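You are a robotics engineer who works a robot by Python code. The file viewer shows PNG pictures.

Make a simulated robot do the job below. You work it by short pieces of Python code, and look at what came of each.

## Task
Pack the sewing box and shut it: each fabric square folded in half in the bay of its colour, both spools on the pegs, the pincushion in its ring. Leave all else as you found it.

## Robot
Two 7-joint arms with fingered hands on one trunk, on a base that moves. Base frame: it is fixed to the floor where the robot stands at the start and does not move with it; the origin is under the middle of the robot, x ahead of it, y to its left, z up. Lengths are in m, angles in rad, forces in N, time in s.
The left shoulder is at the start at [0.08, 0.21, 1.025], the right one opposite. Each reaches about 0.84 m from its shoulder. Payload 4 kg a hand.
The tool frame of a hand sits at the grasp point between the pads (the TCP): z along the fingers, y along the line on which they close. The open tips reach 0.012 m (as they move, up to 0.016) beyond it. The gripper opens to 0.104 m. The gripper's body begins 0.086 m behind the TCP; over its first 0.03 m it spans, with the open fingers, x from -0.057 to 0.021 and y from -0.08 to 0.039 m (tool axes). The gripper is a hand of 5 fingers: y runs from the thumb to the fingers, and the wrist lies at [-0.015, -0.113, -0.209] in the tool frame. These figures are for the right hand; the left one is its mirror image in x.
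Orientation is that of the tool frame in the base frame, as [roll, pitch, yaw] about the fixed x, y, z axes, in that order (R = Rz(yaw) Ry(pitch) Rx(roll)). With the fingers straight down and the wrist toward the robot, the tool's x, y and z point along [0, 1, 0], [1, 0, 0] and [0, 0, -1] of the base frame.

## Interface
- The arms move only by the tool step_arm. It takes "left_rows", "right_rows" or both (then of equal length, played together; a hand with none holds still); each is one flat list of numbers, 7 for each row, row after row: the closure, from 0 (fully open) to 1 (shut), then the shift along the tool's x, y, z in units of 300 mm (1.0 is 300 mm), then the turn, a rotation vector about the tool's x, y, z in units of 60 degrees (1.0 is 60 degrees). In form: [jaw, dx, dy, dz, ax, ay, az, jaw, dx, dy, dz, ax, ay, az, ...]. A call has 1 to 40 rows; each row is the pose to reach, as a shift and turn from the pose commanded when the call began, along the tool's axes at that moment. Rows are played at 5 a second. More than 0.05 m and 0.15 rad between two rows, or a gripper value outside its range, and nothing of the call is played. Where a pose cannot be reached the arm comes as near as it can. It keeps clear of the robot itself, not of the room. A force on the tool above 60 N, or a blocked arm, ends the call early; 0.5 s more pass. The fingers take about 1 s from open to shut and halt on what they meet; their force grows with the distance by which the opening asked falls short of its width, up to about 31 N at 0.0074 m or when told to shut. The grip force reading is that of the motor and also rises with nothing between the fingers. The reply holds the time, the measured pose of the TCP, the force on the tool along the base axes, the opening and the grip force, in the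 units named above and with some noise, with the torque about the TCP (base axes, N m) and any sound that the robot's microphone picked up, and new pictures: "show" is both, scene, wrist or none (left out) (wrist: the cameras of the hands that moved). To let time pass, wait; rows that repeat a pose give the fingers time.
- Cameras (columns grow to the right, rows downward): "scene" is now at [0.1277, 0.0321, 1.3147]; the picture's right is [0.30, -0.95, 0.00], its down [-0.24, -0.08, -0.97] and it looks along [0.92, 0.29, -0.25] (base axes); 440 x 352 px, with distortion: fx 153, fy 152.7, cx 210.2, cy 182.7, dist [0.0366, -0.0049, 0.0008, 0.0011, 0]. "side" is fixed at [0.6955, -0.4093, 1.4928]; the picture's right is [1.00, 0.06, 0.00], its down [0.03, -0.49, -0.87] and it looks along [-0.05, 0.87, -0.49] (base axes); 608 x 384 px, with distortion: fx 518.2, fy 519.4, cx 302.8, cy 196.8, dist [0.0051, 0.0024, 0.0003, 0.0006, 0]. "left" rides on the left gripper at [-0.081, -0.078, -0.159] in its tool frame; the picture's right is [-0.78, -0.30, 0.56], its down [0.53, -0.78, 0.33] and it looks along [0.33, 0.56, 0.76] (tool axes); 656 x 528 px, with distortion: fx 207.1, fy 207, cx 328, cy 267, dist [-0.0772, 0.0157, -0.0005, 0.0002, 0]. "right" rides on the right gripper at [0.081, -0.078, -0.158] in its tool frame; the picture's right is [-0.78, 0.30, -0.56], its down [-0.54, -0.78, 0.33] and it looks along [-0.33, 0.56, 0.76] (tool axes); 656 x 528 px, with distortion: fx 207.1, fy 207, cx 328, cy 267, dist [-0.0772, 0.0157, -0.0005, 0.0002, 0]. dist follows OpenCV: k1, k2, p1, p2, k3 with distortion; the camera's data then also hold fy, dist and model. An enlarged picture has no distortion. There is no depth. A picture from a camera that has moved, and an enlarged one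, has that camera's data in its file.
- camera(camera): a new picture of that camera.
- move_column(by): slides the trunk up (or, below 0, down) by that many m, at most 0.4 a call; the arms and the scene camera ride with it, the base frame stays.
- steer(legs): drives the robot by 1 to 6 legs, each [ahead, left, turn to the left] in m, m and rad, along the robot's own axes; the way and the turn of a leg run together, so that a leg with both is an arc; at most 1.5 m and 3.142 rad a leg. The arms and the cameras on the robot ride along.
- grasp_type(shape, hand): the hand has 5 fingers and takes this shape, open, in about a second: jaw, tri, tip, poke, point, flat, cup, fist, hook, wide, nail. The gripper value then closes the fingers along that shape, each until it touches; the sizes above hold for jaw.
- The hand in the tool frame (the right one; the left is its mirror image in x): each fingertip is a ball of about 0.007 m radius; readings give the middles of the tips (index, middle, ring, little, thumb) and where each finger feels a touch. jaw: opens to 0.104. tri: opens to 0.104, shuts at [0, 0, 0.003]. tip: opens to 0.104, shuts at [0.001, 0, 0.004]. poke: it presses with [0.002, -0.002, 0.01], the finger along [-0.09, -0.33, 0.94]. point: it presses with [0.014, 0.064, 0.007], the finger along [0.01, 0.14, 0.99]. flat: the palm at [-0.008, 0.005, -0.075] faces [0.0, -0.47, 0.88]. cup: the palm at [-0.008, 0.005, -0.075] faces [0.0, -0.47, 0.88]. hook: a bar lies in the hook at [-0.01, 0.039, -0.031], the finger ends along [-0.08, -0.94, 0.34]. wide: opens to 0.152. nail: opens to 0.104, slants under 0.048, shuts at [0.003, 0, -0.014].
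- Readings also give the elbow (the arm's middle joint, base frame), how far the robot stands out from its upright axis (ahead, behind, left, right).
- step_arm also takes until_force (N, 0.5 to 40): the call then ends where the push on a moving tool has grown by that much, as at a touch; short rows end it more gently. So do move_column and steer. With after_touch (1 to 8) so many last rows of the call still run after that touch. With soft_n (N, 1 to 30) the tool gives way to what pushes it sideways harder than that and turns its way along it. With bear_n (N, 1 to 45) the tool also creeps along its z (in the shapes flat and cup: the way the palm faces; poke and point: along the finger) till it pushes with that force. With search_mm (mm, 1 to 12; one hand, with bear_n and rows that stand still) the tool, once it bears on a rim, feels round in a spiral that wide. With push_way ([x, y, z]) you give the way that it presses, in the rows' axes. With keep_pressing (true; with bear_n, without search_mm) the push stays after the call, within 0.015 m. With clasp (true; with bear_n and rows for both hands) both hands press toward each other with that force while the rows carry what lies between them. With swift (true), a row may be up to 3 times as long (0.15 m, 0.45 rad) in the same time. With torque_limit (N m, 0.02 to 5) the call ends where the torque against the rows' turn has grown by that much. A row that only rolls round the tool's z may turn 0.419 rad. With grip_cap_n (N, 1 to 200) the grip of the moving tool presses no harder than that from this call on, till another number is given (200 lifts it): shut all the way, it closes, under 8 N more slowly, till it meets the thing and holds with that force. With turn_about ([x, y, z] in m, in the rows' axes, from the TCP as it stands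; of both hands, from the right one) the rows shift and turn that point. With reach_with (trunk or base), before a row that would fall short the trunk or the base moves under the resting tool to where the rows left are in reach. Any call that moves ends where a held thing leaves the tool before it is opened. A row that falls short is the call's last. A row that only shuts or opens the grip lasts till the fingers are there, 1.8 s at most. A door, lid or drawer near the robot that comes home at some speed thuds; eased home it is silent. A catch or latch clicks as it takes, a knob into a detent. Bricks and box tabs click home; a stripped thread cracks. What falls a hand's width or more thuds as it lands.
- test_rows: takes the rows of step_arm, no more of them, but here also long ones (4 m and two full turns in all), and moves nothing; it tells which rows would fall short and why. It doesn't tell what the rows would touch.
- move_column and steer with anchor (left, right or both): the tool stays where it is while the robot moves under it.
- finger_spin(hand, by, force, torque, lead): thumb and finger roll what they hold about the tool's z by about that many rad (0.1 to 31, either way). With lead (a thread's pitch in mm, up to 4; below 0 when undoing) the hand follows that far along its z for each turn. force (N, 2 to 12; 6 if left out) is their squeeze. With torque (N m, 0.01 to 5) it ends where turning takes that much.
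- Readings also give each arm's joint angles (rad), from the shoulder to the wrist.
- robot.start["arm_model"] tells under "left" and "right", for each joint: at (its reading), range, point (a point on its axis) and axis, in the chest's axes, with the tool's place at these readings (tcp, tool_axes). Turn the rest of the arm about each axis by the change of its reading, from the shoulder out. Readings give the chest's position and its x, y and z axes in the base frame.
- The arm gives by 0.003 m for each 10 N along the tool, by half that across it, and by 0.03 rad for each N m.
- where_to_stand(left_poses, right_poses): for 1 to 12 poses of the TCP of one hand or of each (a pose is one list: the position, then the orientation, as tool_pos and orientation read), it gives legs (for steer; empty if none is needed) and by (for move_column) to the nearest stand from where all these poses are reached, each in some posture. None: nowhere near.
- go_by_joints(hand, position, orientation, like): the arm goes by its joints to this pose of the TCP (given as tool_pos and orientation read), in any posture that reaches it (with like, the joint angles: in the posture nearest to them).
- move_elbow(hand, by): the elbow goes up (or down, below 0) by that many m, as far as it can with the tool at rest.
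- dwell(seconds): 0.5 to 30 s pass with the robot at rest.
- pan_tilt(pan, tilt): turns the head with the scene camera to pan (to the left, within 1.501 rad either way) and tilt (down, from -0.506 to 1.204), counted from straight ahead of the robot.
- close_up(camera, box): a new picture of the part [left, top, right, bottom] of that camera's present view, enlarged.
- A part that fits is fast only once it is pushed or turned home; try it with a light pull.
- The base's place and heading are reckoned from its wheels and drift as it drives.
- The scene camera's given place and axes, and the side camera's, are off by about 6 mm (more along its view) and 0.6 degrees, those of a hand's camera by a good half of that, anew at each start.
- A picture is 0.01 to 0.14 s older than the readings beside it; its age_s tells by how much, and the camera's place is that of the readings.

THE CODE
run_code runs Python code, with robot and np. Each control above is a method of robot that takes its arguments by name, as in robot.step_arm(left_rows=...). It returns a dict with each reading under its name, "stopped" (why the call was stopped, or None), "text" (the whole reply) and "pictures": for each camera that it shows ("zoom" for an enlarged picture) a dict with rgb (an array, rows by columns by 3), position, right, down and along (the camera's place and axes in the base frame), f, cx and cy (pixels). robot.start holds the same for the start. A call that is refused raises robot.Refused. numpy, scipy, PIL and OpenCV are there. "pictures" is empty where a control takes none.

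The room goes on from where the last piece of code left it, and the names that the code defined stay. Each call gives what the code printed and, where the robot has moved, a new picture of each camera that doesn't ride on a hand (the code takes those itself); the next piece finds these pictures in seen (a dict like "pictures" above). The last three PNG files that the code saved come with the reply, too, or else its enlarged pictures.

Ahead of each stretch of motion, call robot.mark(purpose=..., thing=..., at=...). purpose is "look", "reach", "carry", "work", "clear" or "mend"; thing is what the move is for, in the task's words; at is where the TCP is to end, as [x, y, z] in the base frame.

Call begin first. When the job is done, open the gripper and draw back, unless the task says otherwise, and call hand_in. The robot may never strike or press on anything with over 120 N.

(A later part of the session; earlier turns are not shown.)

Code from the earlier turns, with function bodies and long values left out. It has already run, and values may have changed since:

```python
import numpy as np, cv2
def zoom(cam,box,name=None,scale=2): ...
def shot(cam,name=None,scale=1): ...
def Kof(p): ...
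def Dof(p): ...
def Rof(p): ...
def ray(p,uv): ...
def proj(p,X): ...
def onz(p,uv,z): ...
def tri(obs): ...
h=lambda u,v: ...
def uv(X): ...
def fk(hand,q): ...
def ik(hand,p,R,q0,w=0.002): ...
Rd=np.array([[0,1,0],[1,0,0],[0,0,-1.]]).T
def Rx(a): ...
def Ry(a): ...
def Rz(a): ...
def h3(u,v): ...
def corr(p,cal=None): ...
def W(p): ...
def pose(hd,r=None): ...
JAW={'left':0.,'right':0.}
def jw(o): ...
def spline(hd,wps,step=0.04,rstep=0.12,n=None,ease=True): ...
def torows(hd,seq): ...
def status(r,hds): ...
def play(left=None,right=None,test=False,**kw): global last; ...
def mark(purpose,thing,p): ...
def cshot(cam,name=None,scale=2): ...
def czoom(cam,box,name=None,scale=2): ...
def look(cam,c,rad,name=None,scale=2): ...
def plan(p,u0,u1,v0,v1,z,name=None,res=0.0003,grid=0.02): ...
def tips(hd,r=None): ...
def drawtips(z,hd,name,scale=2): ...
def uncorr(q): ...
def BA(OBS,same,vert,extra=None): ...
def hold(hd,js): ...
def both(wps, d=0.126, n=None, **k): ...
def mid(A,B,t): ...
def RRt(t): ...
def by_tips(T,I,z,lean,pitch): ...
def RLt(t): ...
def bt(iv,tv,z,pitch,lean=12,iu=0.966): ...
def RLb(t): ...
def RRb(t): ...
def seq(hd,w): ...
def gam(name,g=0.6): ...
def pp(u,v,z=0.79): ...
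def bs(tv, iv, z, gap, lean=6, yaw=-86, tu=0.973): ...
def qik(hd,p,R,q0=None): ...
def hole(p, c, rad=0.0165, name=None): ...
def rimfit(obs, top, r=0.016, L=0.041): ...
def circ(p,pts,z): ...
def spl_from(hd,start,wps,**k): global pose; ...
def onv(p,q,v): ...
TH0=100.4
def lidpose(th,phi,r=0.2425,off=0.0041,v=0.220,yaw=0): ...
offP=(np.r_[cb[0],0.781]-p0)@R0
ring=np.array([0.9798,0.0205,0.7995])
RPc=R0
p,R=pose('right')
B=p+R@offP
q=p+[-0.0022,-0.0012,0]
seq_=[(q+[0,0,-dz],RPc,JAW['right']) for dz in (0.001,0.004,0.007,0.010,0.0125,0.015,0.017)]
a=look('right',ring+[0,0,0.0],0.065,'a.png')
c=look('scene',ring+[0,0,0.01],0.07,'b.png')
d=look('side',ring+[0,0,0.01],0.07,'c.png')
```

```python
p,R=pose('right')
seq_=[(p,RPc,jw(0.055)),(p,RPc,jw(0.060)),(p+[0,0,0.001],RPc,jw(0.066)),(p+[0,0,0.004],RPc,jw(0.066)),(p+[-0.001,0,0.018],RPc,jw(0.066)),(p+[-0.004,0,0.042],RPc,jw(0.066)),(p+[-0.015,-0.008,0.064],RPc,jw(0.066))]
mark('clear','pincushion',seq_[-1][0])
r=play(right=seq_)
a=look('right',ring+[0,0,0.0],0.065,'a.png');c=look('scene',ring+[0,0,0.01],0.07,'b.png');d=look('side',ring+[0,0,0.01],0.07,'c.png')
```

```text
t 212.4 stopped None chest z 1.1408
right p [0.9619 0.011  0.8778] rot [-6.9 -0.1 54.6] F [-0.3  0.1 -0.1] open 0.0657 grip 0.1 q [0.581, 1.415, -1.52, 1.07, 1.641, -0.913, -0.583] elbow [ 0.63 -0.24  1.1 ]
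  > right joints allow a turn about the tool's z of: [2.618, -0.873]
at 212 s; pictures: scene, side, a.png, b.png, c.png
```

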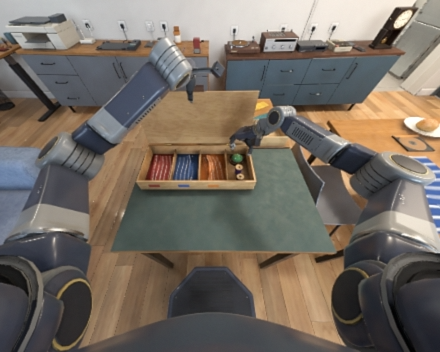

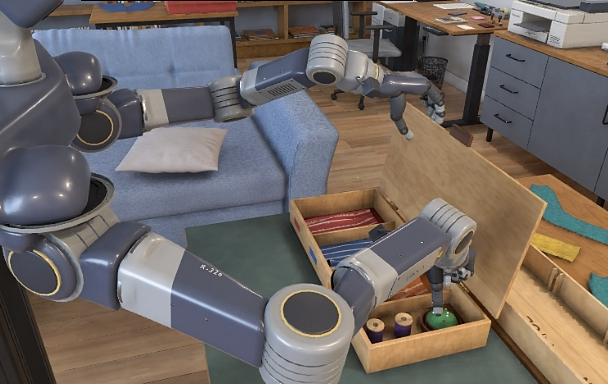

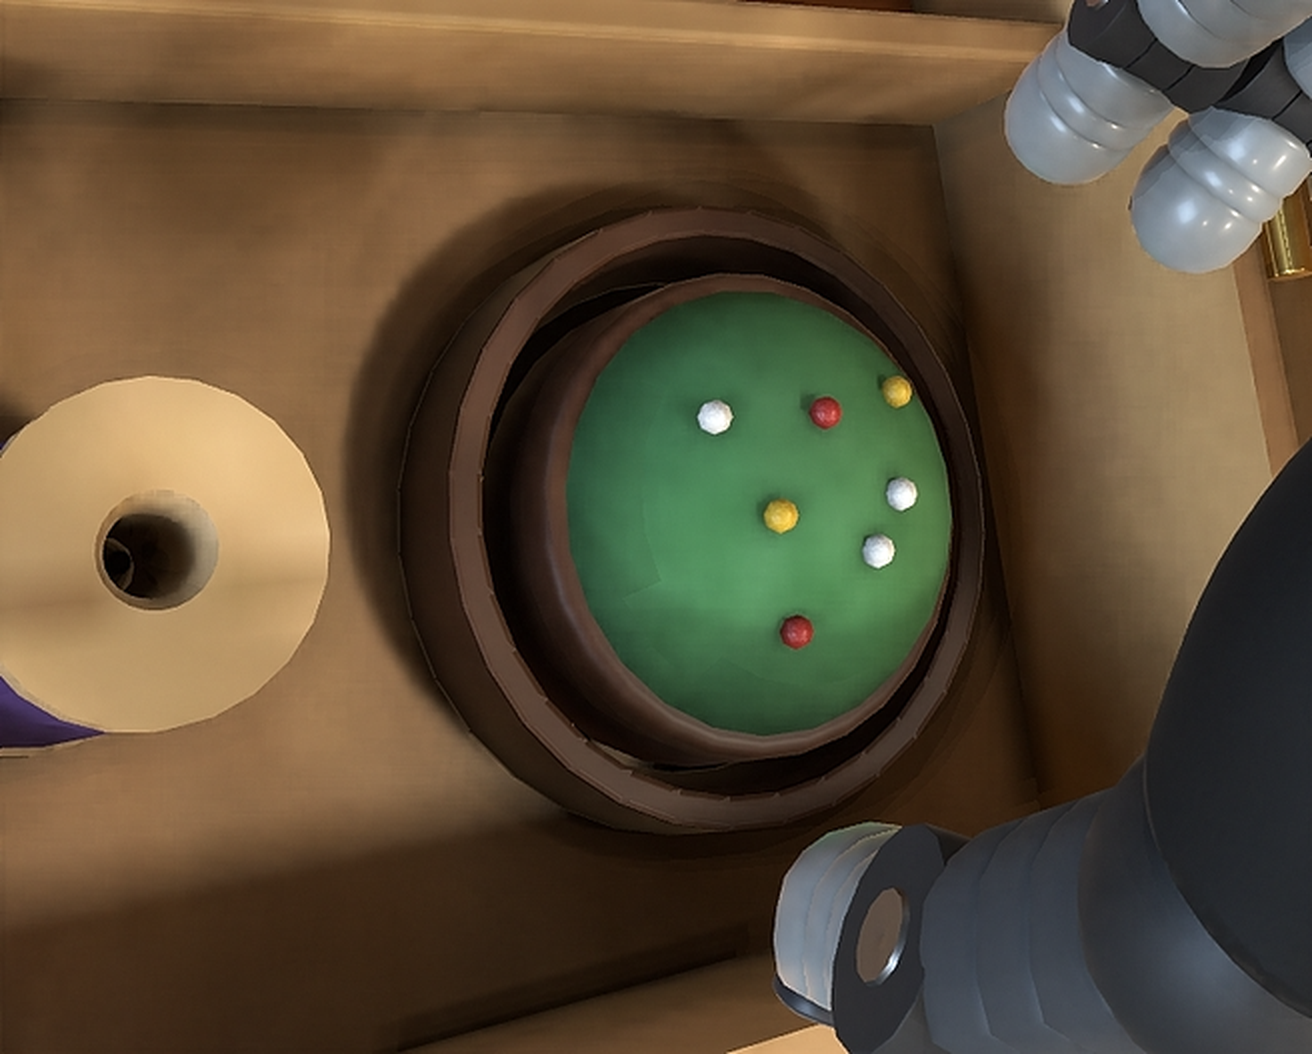

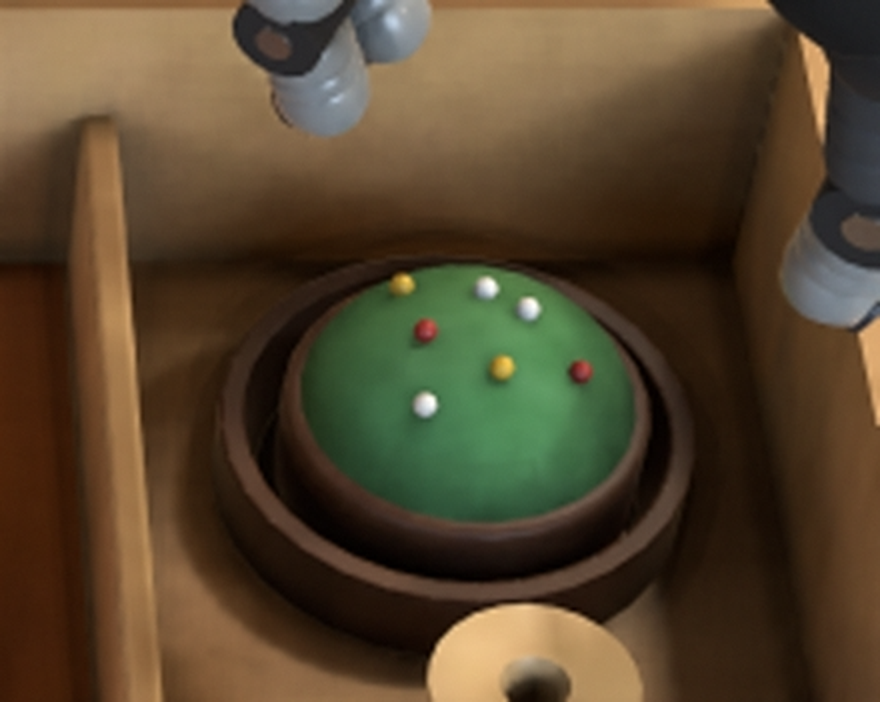

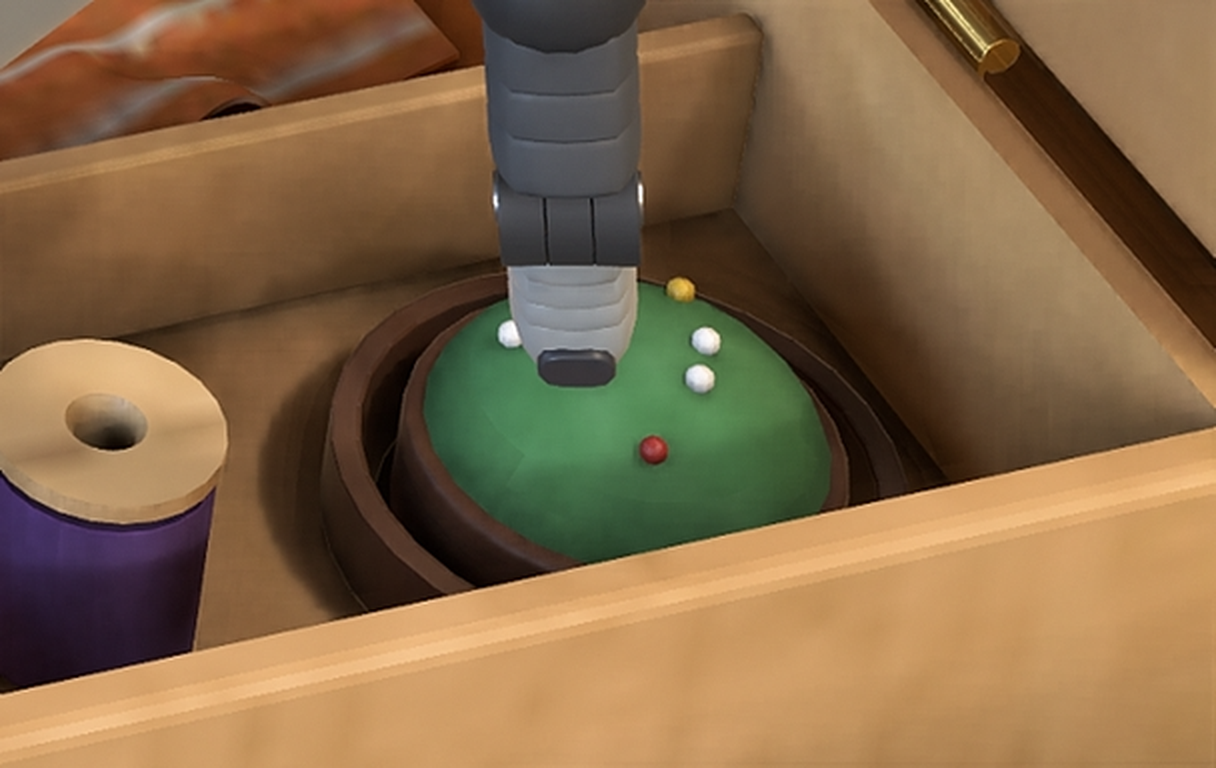

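```python
for nm,q1,q2 in (('y',(780,515),(501,368)),('r',(825,412),(426,330)),('r2',(796,632),(581,371))):
    X,e=tri([(a,h(*q1)),(c,h(*q2))]);print(nm,uv(X),e)
o1=look('right',[0.92,0.145,0.79],0.12,'a.png');gam('a.png',0.75)
o2=look('left',[0.92,0.24,0.79],0.26,'b.png');gam('b.png',0.75)
o3=look('scene',[0.92,0.26,0.79],0.2,'c.png',scale=3);gam('c.png',0.8)
```

```text
y [0.97   0.0168 0.8221] [0.1, 0.1]
r [0.9779 0.028  0.8227] [0.2, 0.2]
r2 [0.9714 0.0036 0.8201] [0.1, 0.1]
at 212 s; pictures: a.png, b.png, c.png
```

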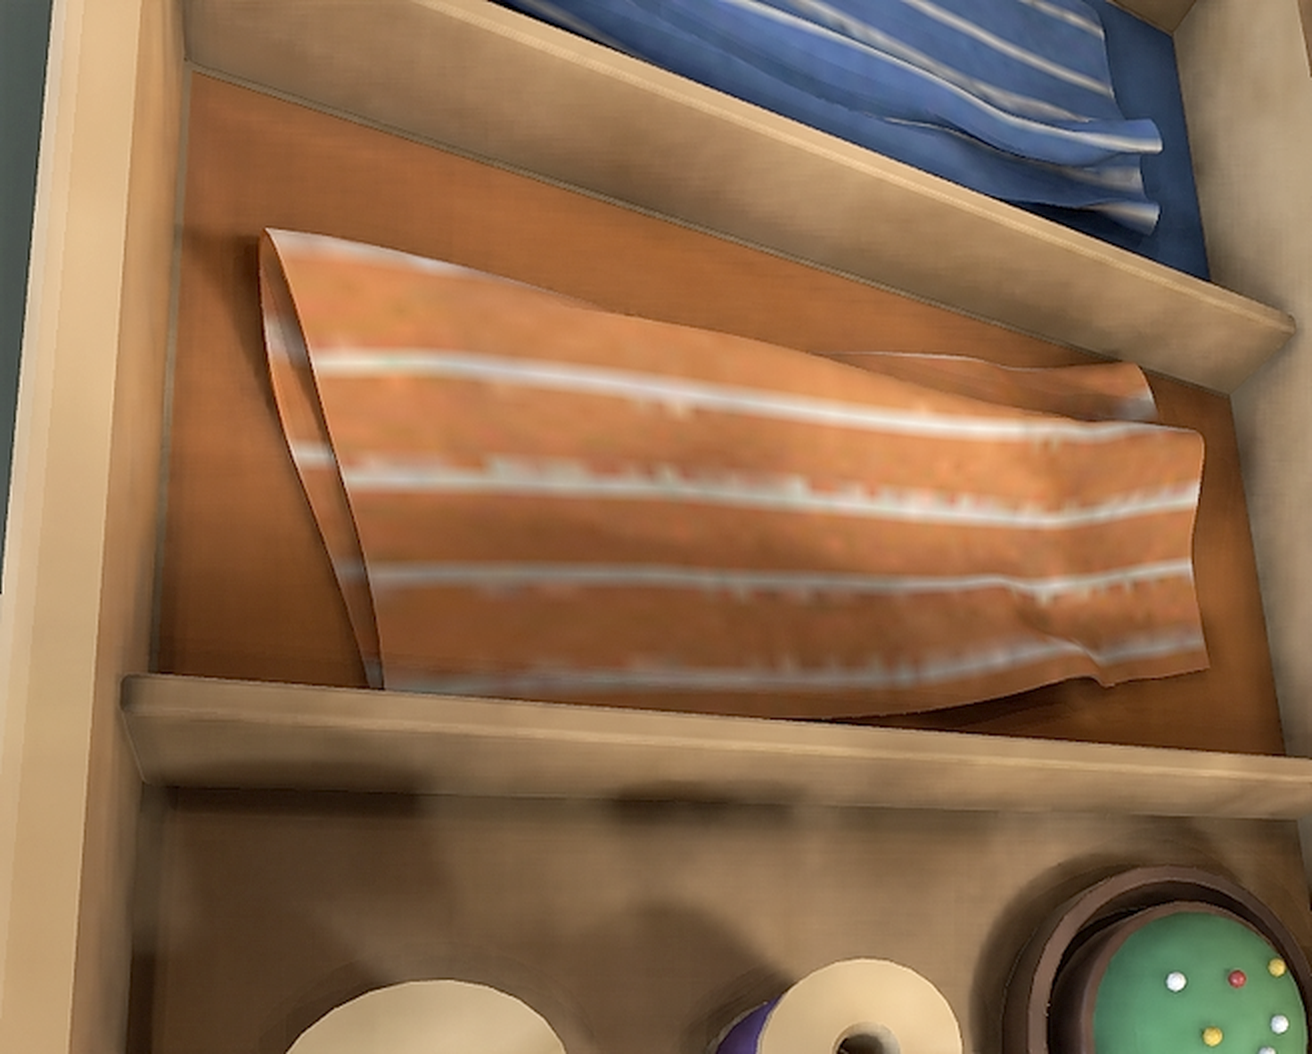

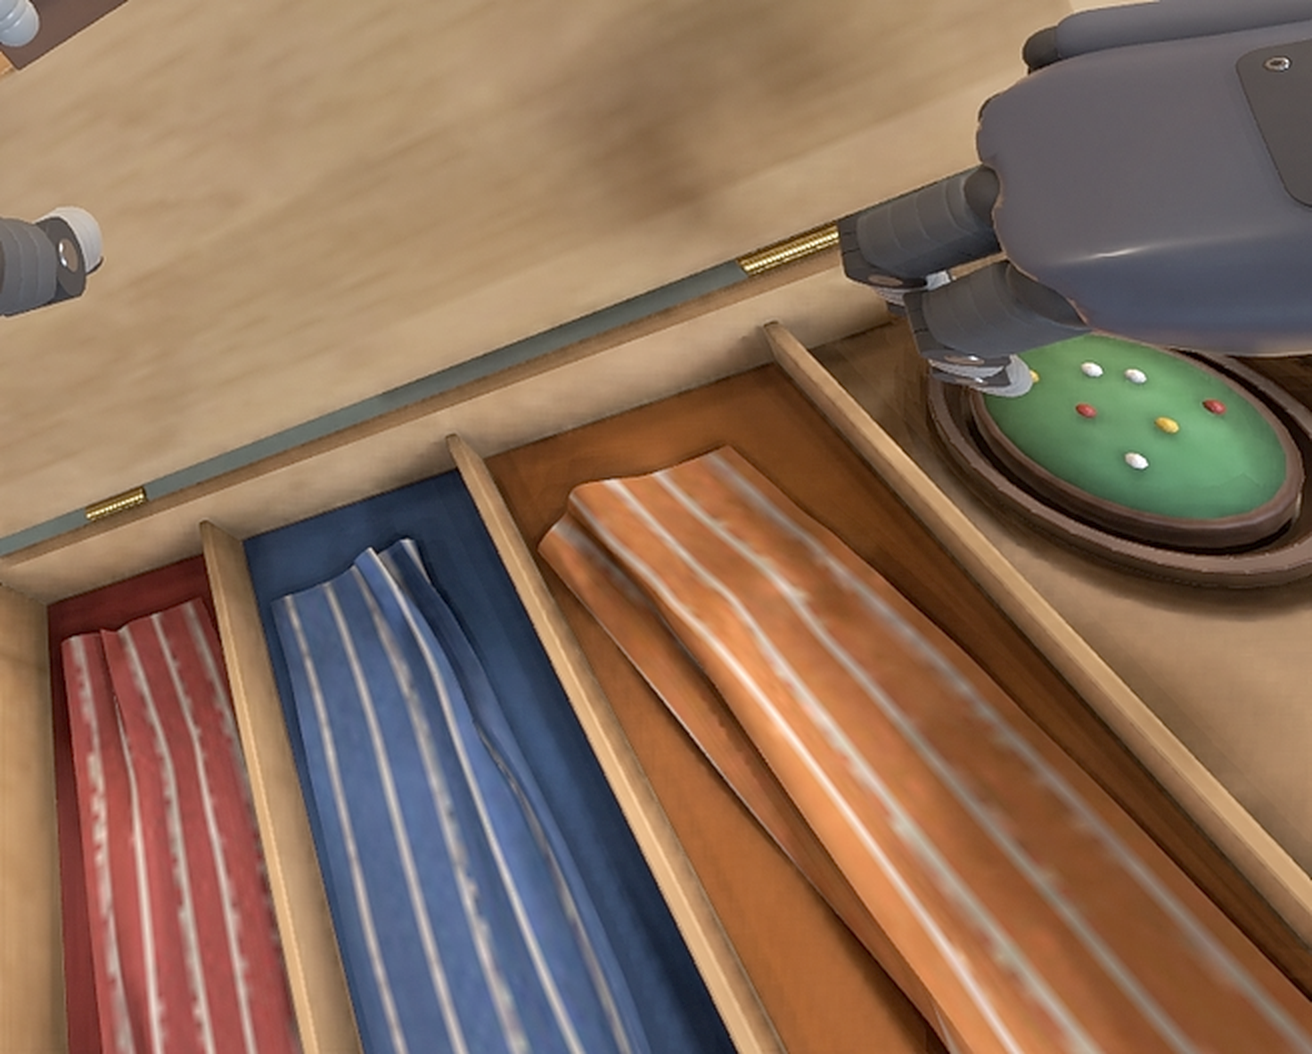

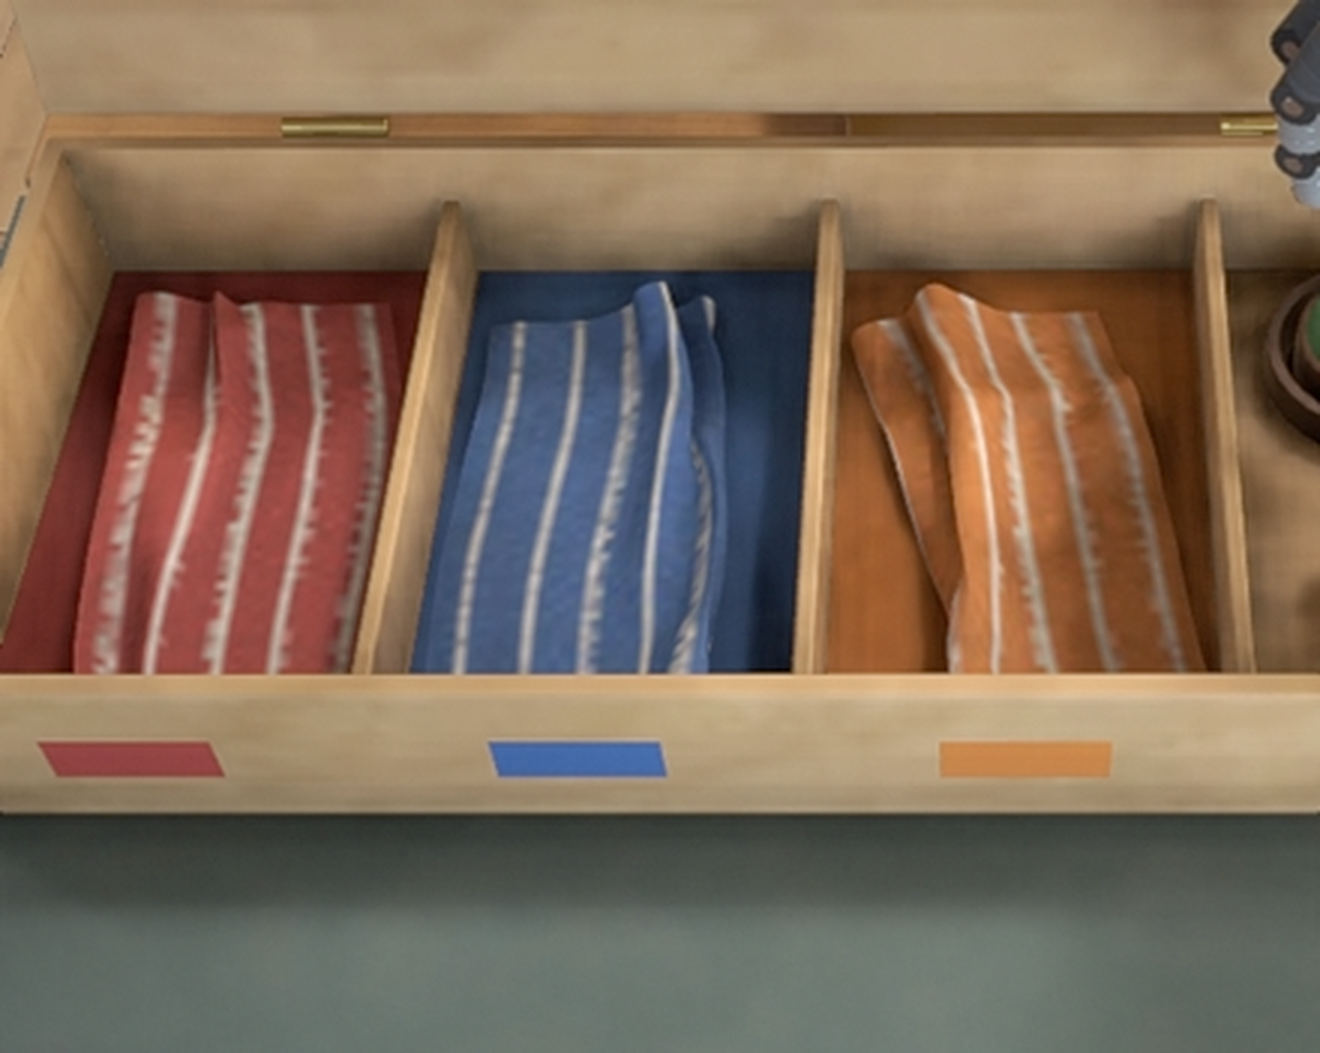

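```python
pG,RG=lidpose(TH0,20);print(pG)
wl=[([1.06,0.22,1.116],Ry(-24)@Rd,None),([1.086,0.22,1.106],Ry(-22)@Rd,jw(0.040)),(pG+[0,0,0.004],RG,jw(0.026)),(pG,RG,jw(0.016))]
wr=[([0.90,-0.05,0.905],None,None),([0.79,-0.14,0.93],Rz(45)@Rd,jw(0.09)),([0.73,-0.17,0.94],Rz(40)@Rd,0.0)]
s2=spline('right',wr,step=0.04);n=max(len(s2),10)
S=dict(left=spline('left',wl,n=n),right=spline('right',wr,n=n))
print([(np.round(p[[0,2]],3).tolist(),round((1-j)*0.104,3)) for p,R,j in S['left']])
r=robot.test_rows(left_rows=torows('left',S['left']),right_rows=torows('right',S['right']));print(r['text'][:100],n)
if 'every row is in reach' in r['text']:
    mark('reach','sewing box lid',pG)
    r=play(**S);print(tips('left').round(4))
    a=look('side',[1.09,0.22,1.085],0.06,'a.png');b=look('left',[1.09,0.22,1.085],0.06,'b.png')
```

```text
[1.0897 0.22   1.0833]
[([1.014, 1.115], 0.048), ([1.028, 1.116], 0.048), ([1.042, 1.116], 0.048), ([1.056, 1.116], 0.048), ([1.07, 1.114], 0.047), ([1.084, 1.108], 0.042), ([1.088, 1.098], 0.035), ([1.09, 1.087], 0.025), ([1.09, 1.084], 0.019), ([1.09, 1.083], 0.016)]
every row is in reach
left fingertips at the last pose, as now bent (base frame): [[0.987, 0.571, 1. 10
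t 214.8 stopped None chest z 1.146
left p [1.0907 0.22   1.0834] rot [  0.2 -20.2  -0.3] F [ 0.2 -0.1  0.7] open 0.0184 grip 5.3 q [0.086, 1.567, -1.054, 0.752, 0.616, -1.072, 0.634] elbow [0.68 0.41 1.13]
right p [ 0.7306 -0.1706  0.9404] rot [ 0.2  0.1 40.1] F [-0.4 -0.2  0.7] open 0.1026 grip 0.0 q [1.578, 1.447, -1.457, 1.861, 1.763, -1.127, -0.469] elbow [ 0.37 -0.35  1.11]
  > left joints allow a turn about the tool's z of: [1.047, -0.873]
  > right joints allow a turn about the tool's z of: [2.618, -2.443]
[[1.1044 0.2141 1.0842]
 [1.1073 0.2311 1.0856]
 [1.1057 0.2483 1.0881]
 [1.1039 0.2634 1.1018]
 [1.076  0.2205 1.0752]]
at 215 s; pictures: scene, side, a.png, b.png
```

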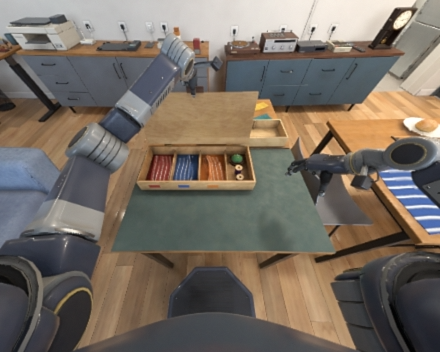

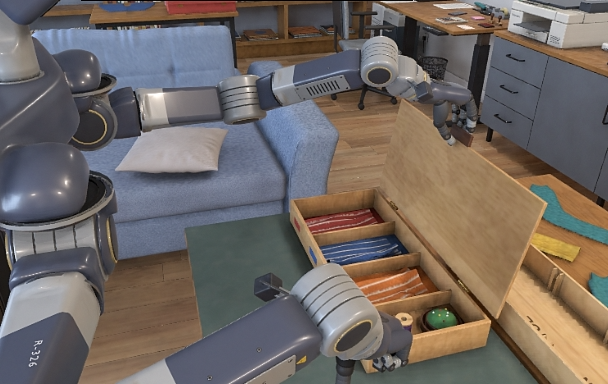

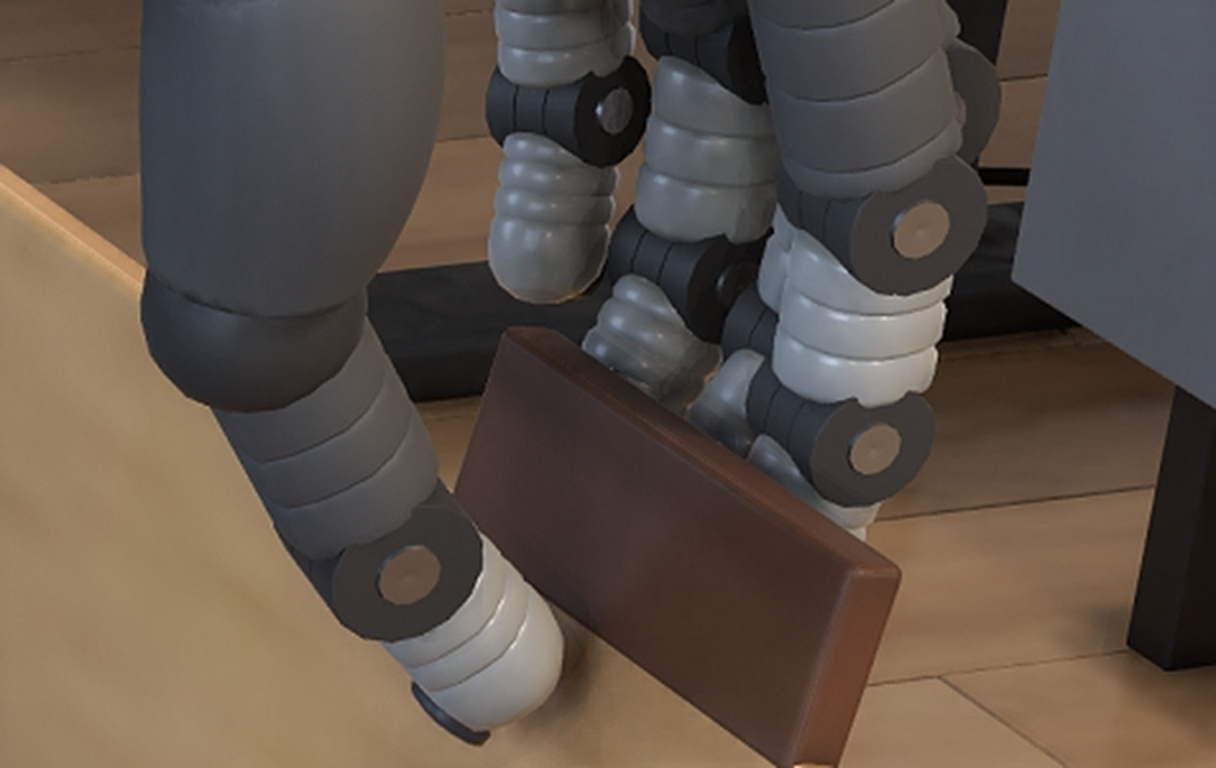

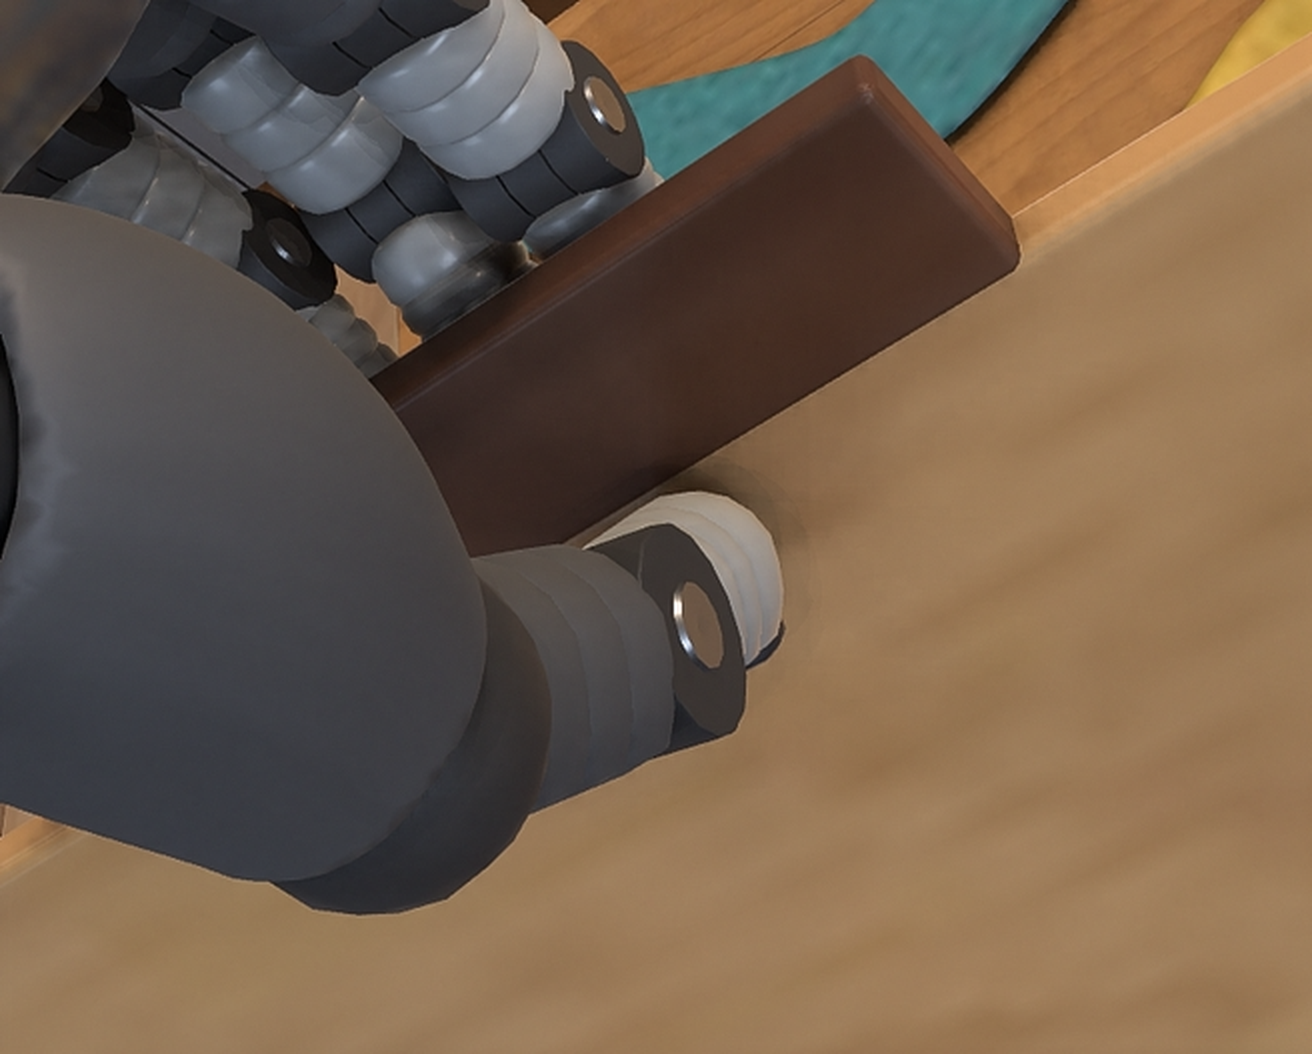

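```python
def phi_of(th):return 20+(52-20)*(1-th/TH0)
w=np.array([0.25,0.5,0.75]+[1]*13+[0.8,0.6,0.4,0.25]);ths=TH0-(TH0-7)*np.cumsum(w)/w.sum()
seq_=[(*lidpose(t,phi_of(t)),JAW['left']) for t in ths]
r=robot.test_rows(left_rows=torows('left',seq_));print(r['text'][:100])
if 'every row is in reach' in r['text']:
    mark('work','sewing box lid',lidpose(0,52)[0])
    r=play(left=seq_);print(tips('left').round(4),seq_[-1][0])
    a=look('side',[0.80,0.22,0.86],0.07,'a.png');b=look('left',[0.80,0.22,0.86],0.06,'b.png')
```

```text
every row is in reach
left fingertips at the last pose, as now bent (base frame): [[0.695, 0.468, 0.
t 219.2 stopped None chest z 1.144
left p [0.7984 0.2194 0.8785] rot [ -0.5 -49.9   0.5] F [ 0.6  0.6 -0.8] open 0.017 grip 0.0 q [0.721, 0.871, -2.14, 1.937, -0.819, -1.487, 1.728] elbow [0.55 0.54 0.96]
  > left_touch: [-, -, -, -, [0.0001, -0.0129, -0.0081]]
  > left joints allow a turn about the tool's z of: [1.396, -5.236]
[[0.8113 0.2136 0.8872]
 [0.8113 0.2301 0.8873]
 [0.8082 0.2476 0.8905]
 [0.8005 0.2631 0.9006]
 [0.7897 0.2198 0.8641]] [0.8004 0.22   0.8782]
at 219 s; pictures: scene, side, a.png, b.png
```

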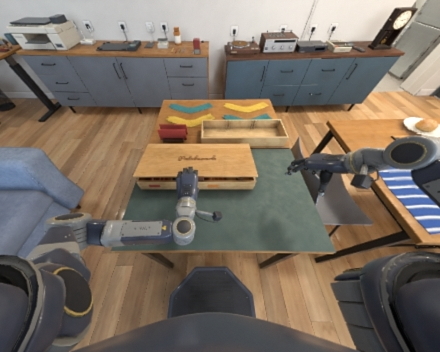

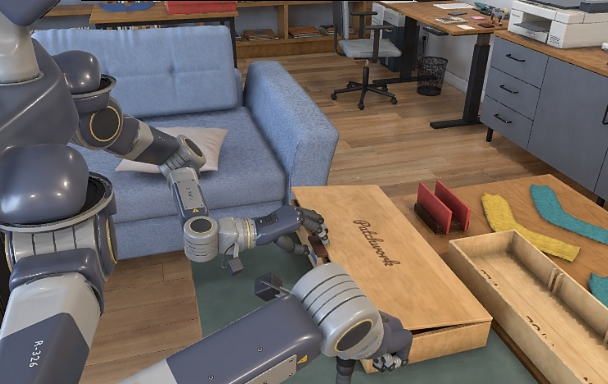

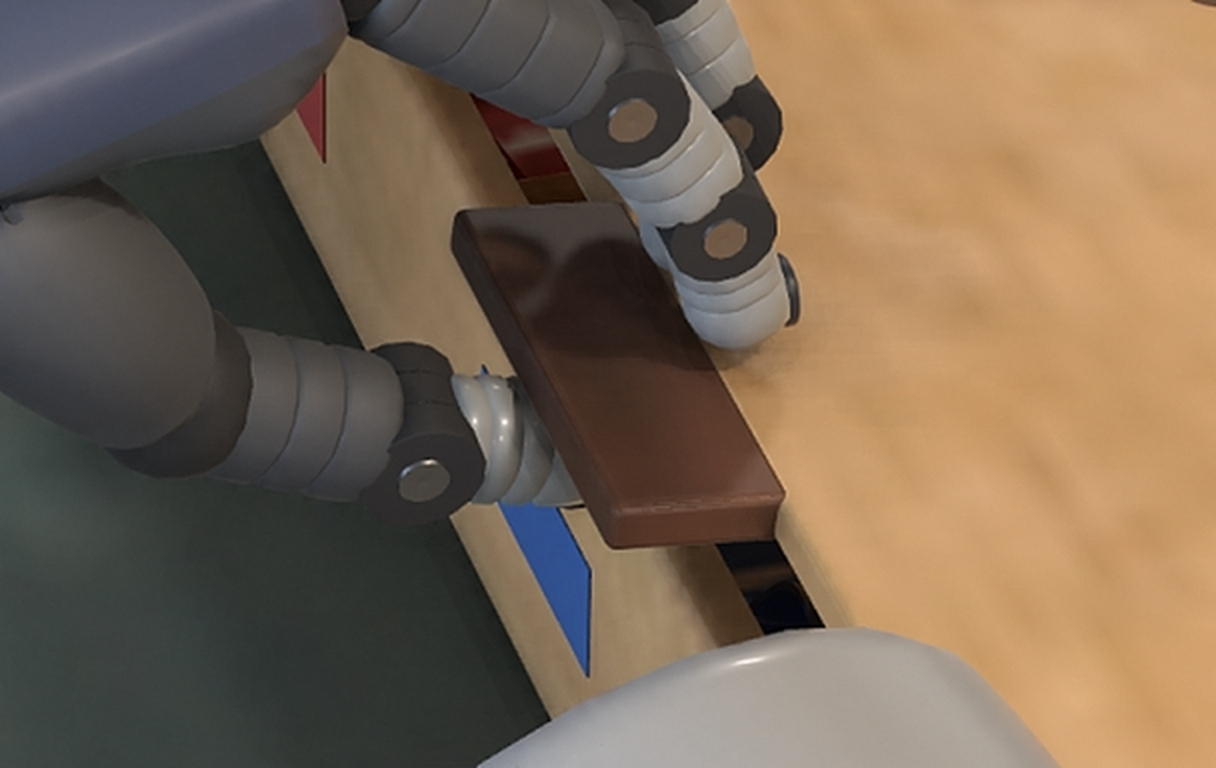

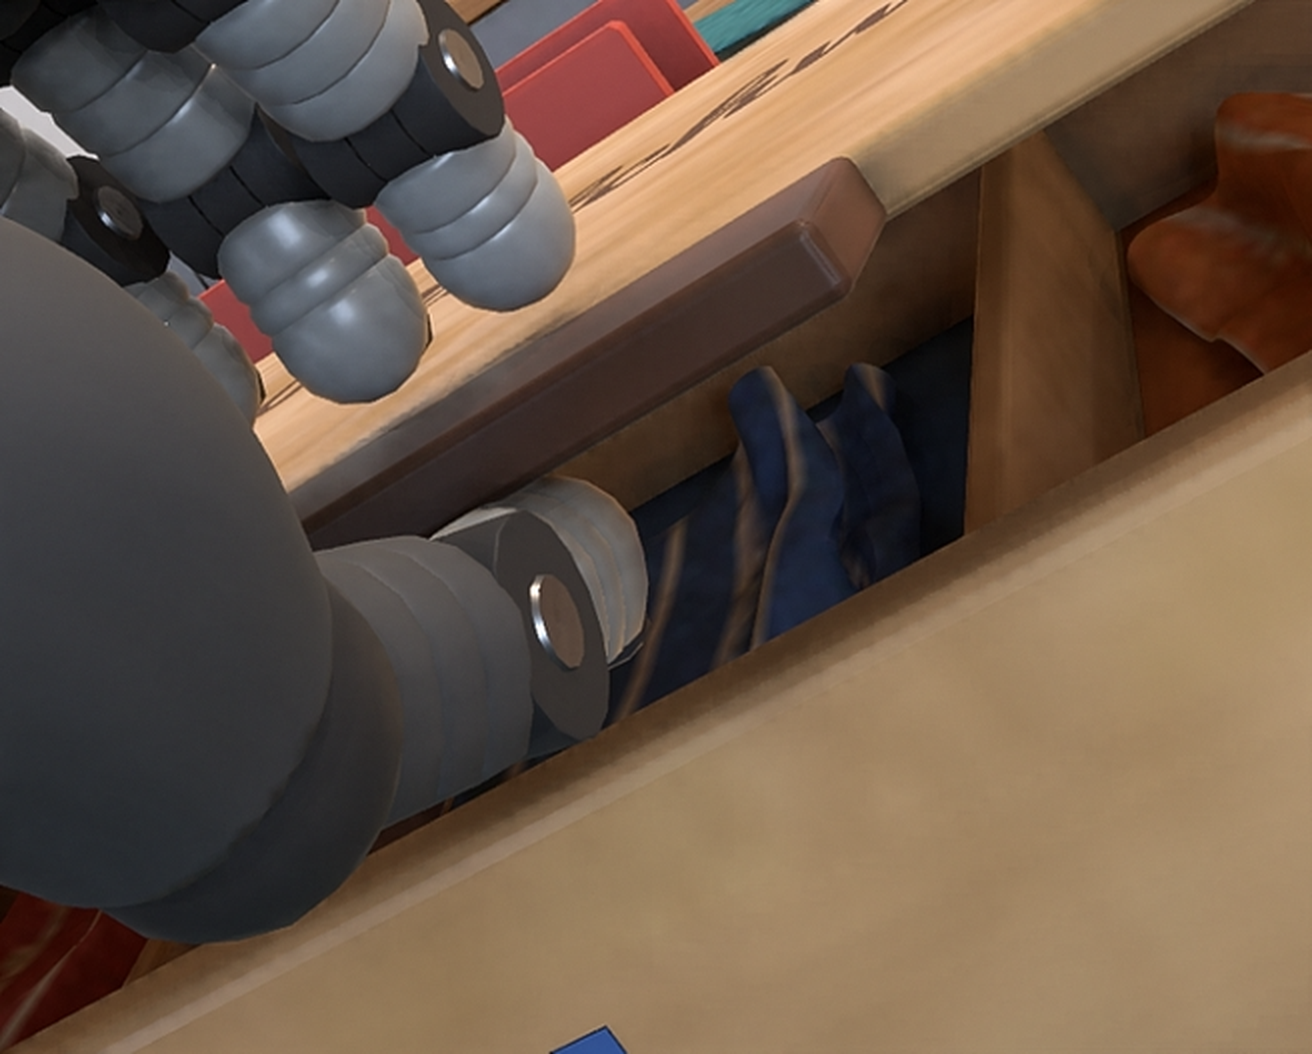

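```python
p,R=pose('left')
seq_=[(p+[0.0005*min(1,dz/0.01),0,-dz],R,JAW['left']) for dz in (0.004,0.009,0.014,0.019,0.023,0.026,0.028,0.0295,0.031)]
mark('work','sewing box lid',seq_[-1][0])
r=play(left=seq_,until_force=3.5);print(tips('left').round(4))
a=look('side',[0.80,0.22,0.84],0.07,'a.png');b=look('left',[0.80,0.21,0.84],0.06,'b.png');c=look('side',[0.95,-0.03,0.83],0.11,'c.png')
```

```text
t 221.5 stopped None chest z 1.1439
left p [0.7997 0.219  0.8479] rot [ -0.4 -49.8   0.5] F [ 0.1 -0.  -0.3] open 0.0155 grip 0.1 q [0.73, 0.836, -2.194, 1.85, -0.871, -1.466, 1.806] elbow [0.55 0.53 0.95]
  > left_touch: [-, -, -, -, [0.0004, -0.0143, -0.0093]]
  > left joints allow a turn about the tool's z of: [1.745, -5.236]
[[0.8127 0.2132 0.8566]
 [0.8126 0.2297 0.8567]
 [0.8095 0.2472 0.8599]
 [0.8019 0.2626 0.87  ]
 [0.7914 0.2185 0.8333]]
at 222 s; pictures: scene, side, a.png, b.png, c.png
```

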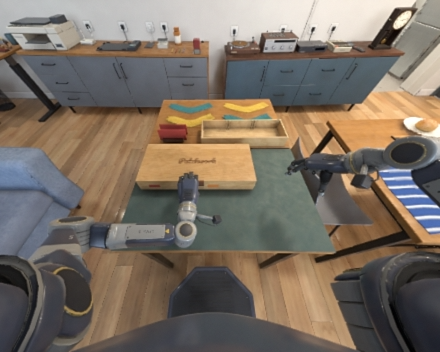

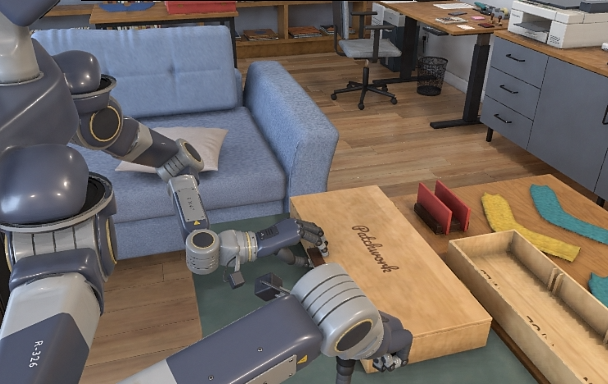

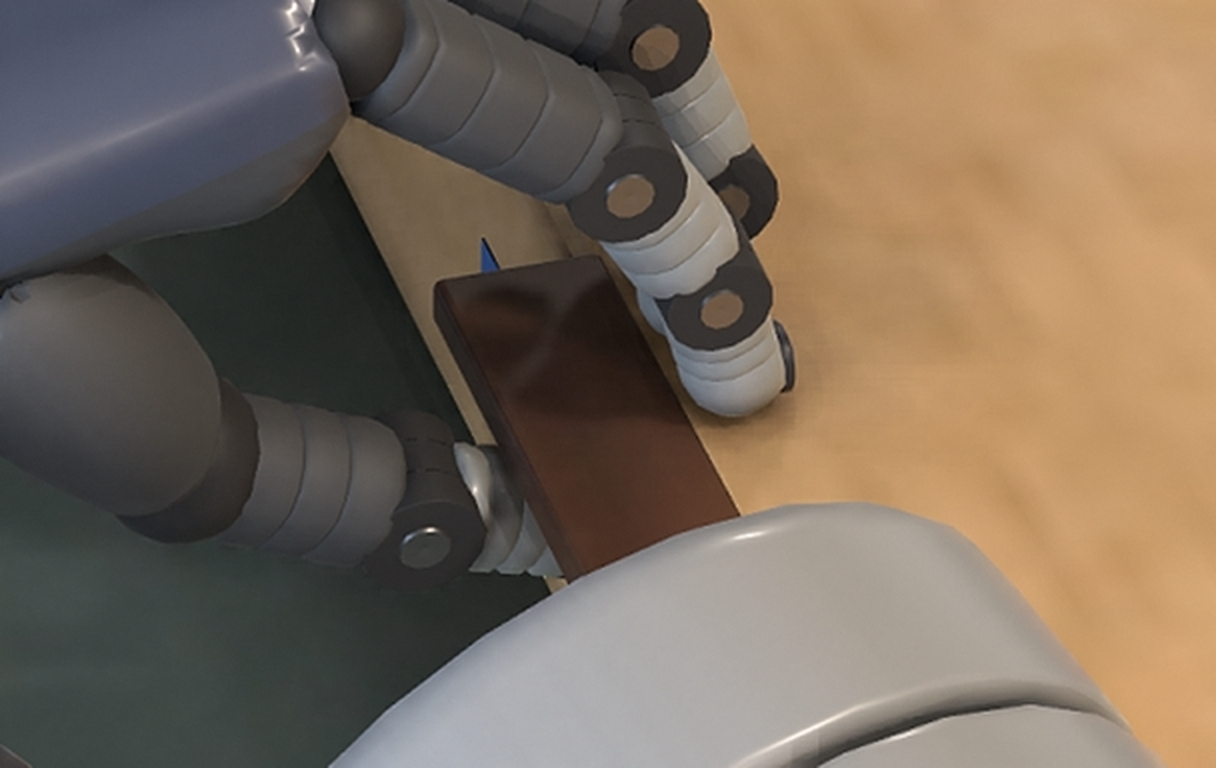

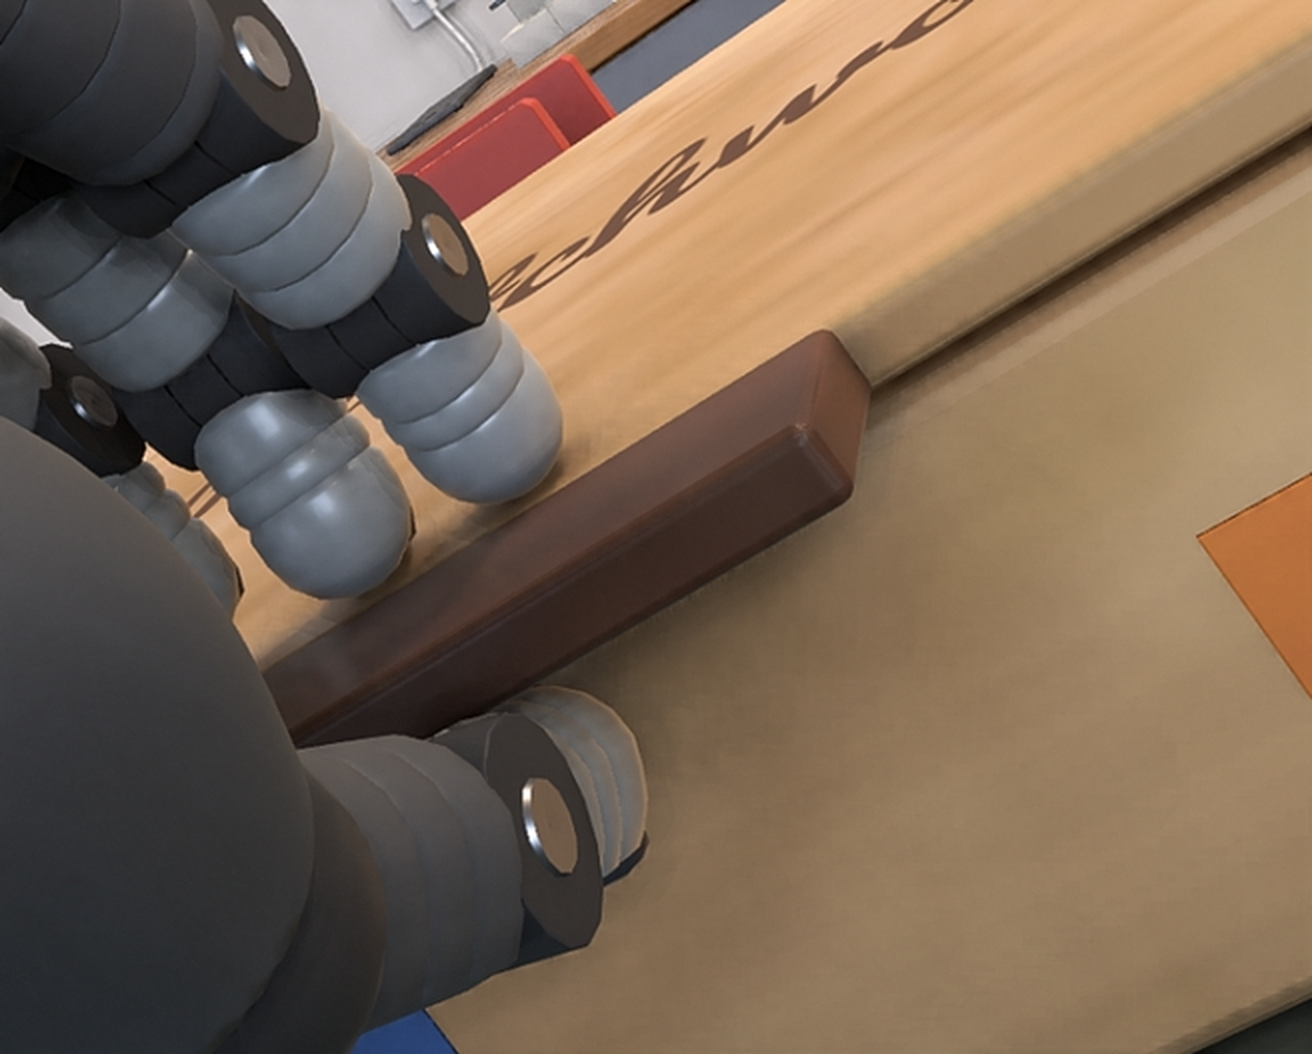

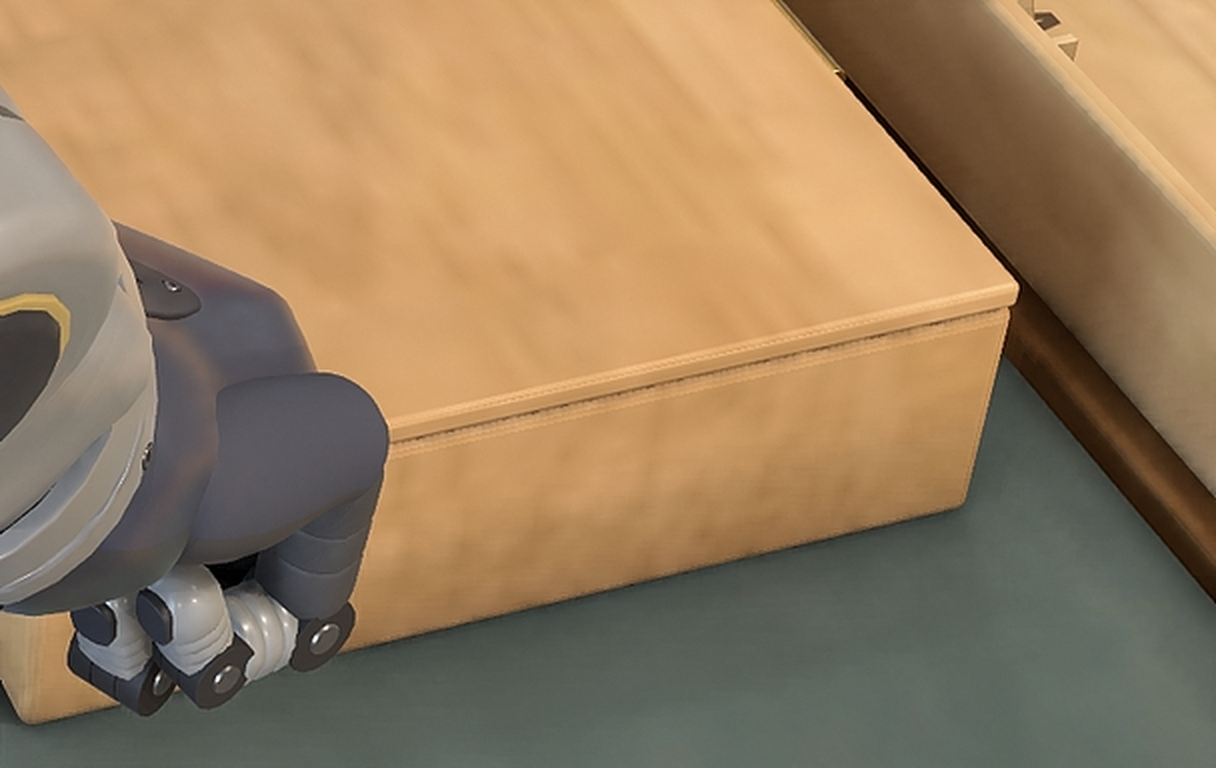

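```python
p,R=pose('left')
s1=[(p+[-0.0005,0,-0.0005],R,jw(0.021)),(p+[-0.003,0,0],R,jw(0.030)),(p+[-0.012,0,0.001],R,jw(0.042)),(p+[-0.028,0,0.004],R,jw(0.055))]
s1+=spl_from('left',s1[-1],[([0.748,0.235,0.885],Ry(-44)@Rz(-5)@Rd,jw(0.085)),([0.72,0.30,0.95],Ry(-25)@Rz(-25)@Rd,0.0)],step=0.03)
r=robot.test_rows(left_rows=torows('left',s1));print(r['text'][:200],len(s1))
if 'every row is in reach' in r['text']:
    mark('clear','sewing box lid',s1[-1][0])
    r=play(left=s1)
    a=look('side',[0.92,0.22,0.82],0.27,'a.png');b=look('scene',[0.85,0.2,0.80],0.36,'b.png',scale=3);c=look('right',[0.85,-0.03,0.83],0.13,'c.png')
```

```text
every row is in reach
left fingertips at the last pose, as now bent (base frame): [[0.596, 0.512, 0.951], [0.597, 0.529, 0.954], [0.597, 0.545, 0.961], [0.595, 0.558, 0.976], [0.567, 0.522, 0.941]] 12
t 224.7 stopped None chest z 1.1425
left p [0.7199 0.2984 0.9514] rot [ 11.3 -22.1 -27.5] F [-1.   0.9  0.6] open 0.099 grip 0.0 q [1.192, 1.606, -1.855, 2.471, 0.29, -0.97, 1.25] elbow [0.48 0.65 1.16]
  > left joints allow a turn about the tool's z of: [0.175, -0.873]
at 225 s; pictures: scene, side, a.png, b.png, c.png
```

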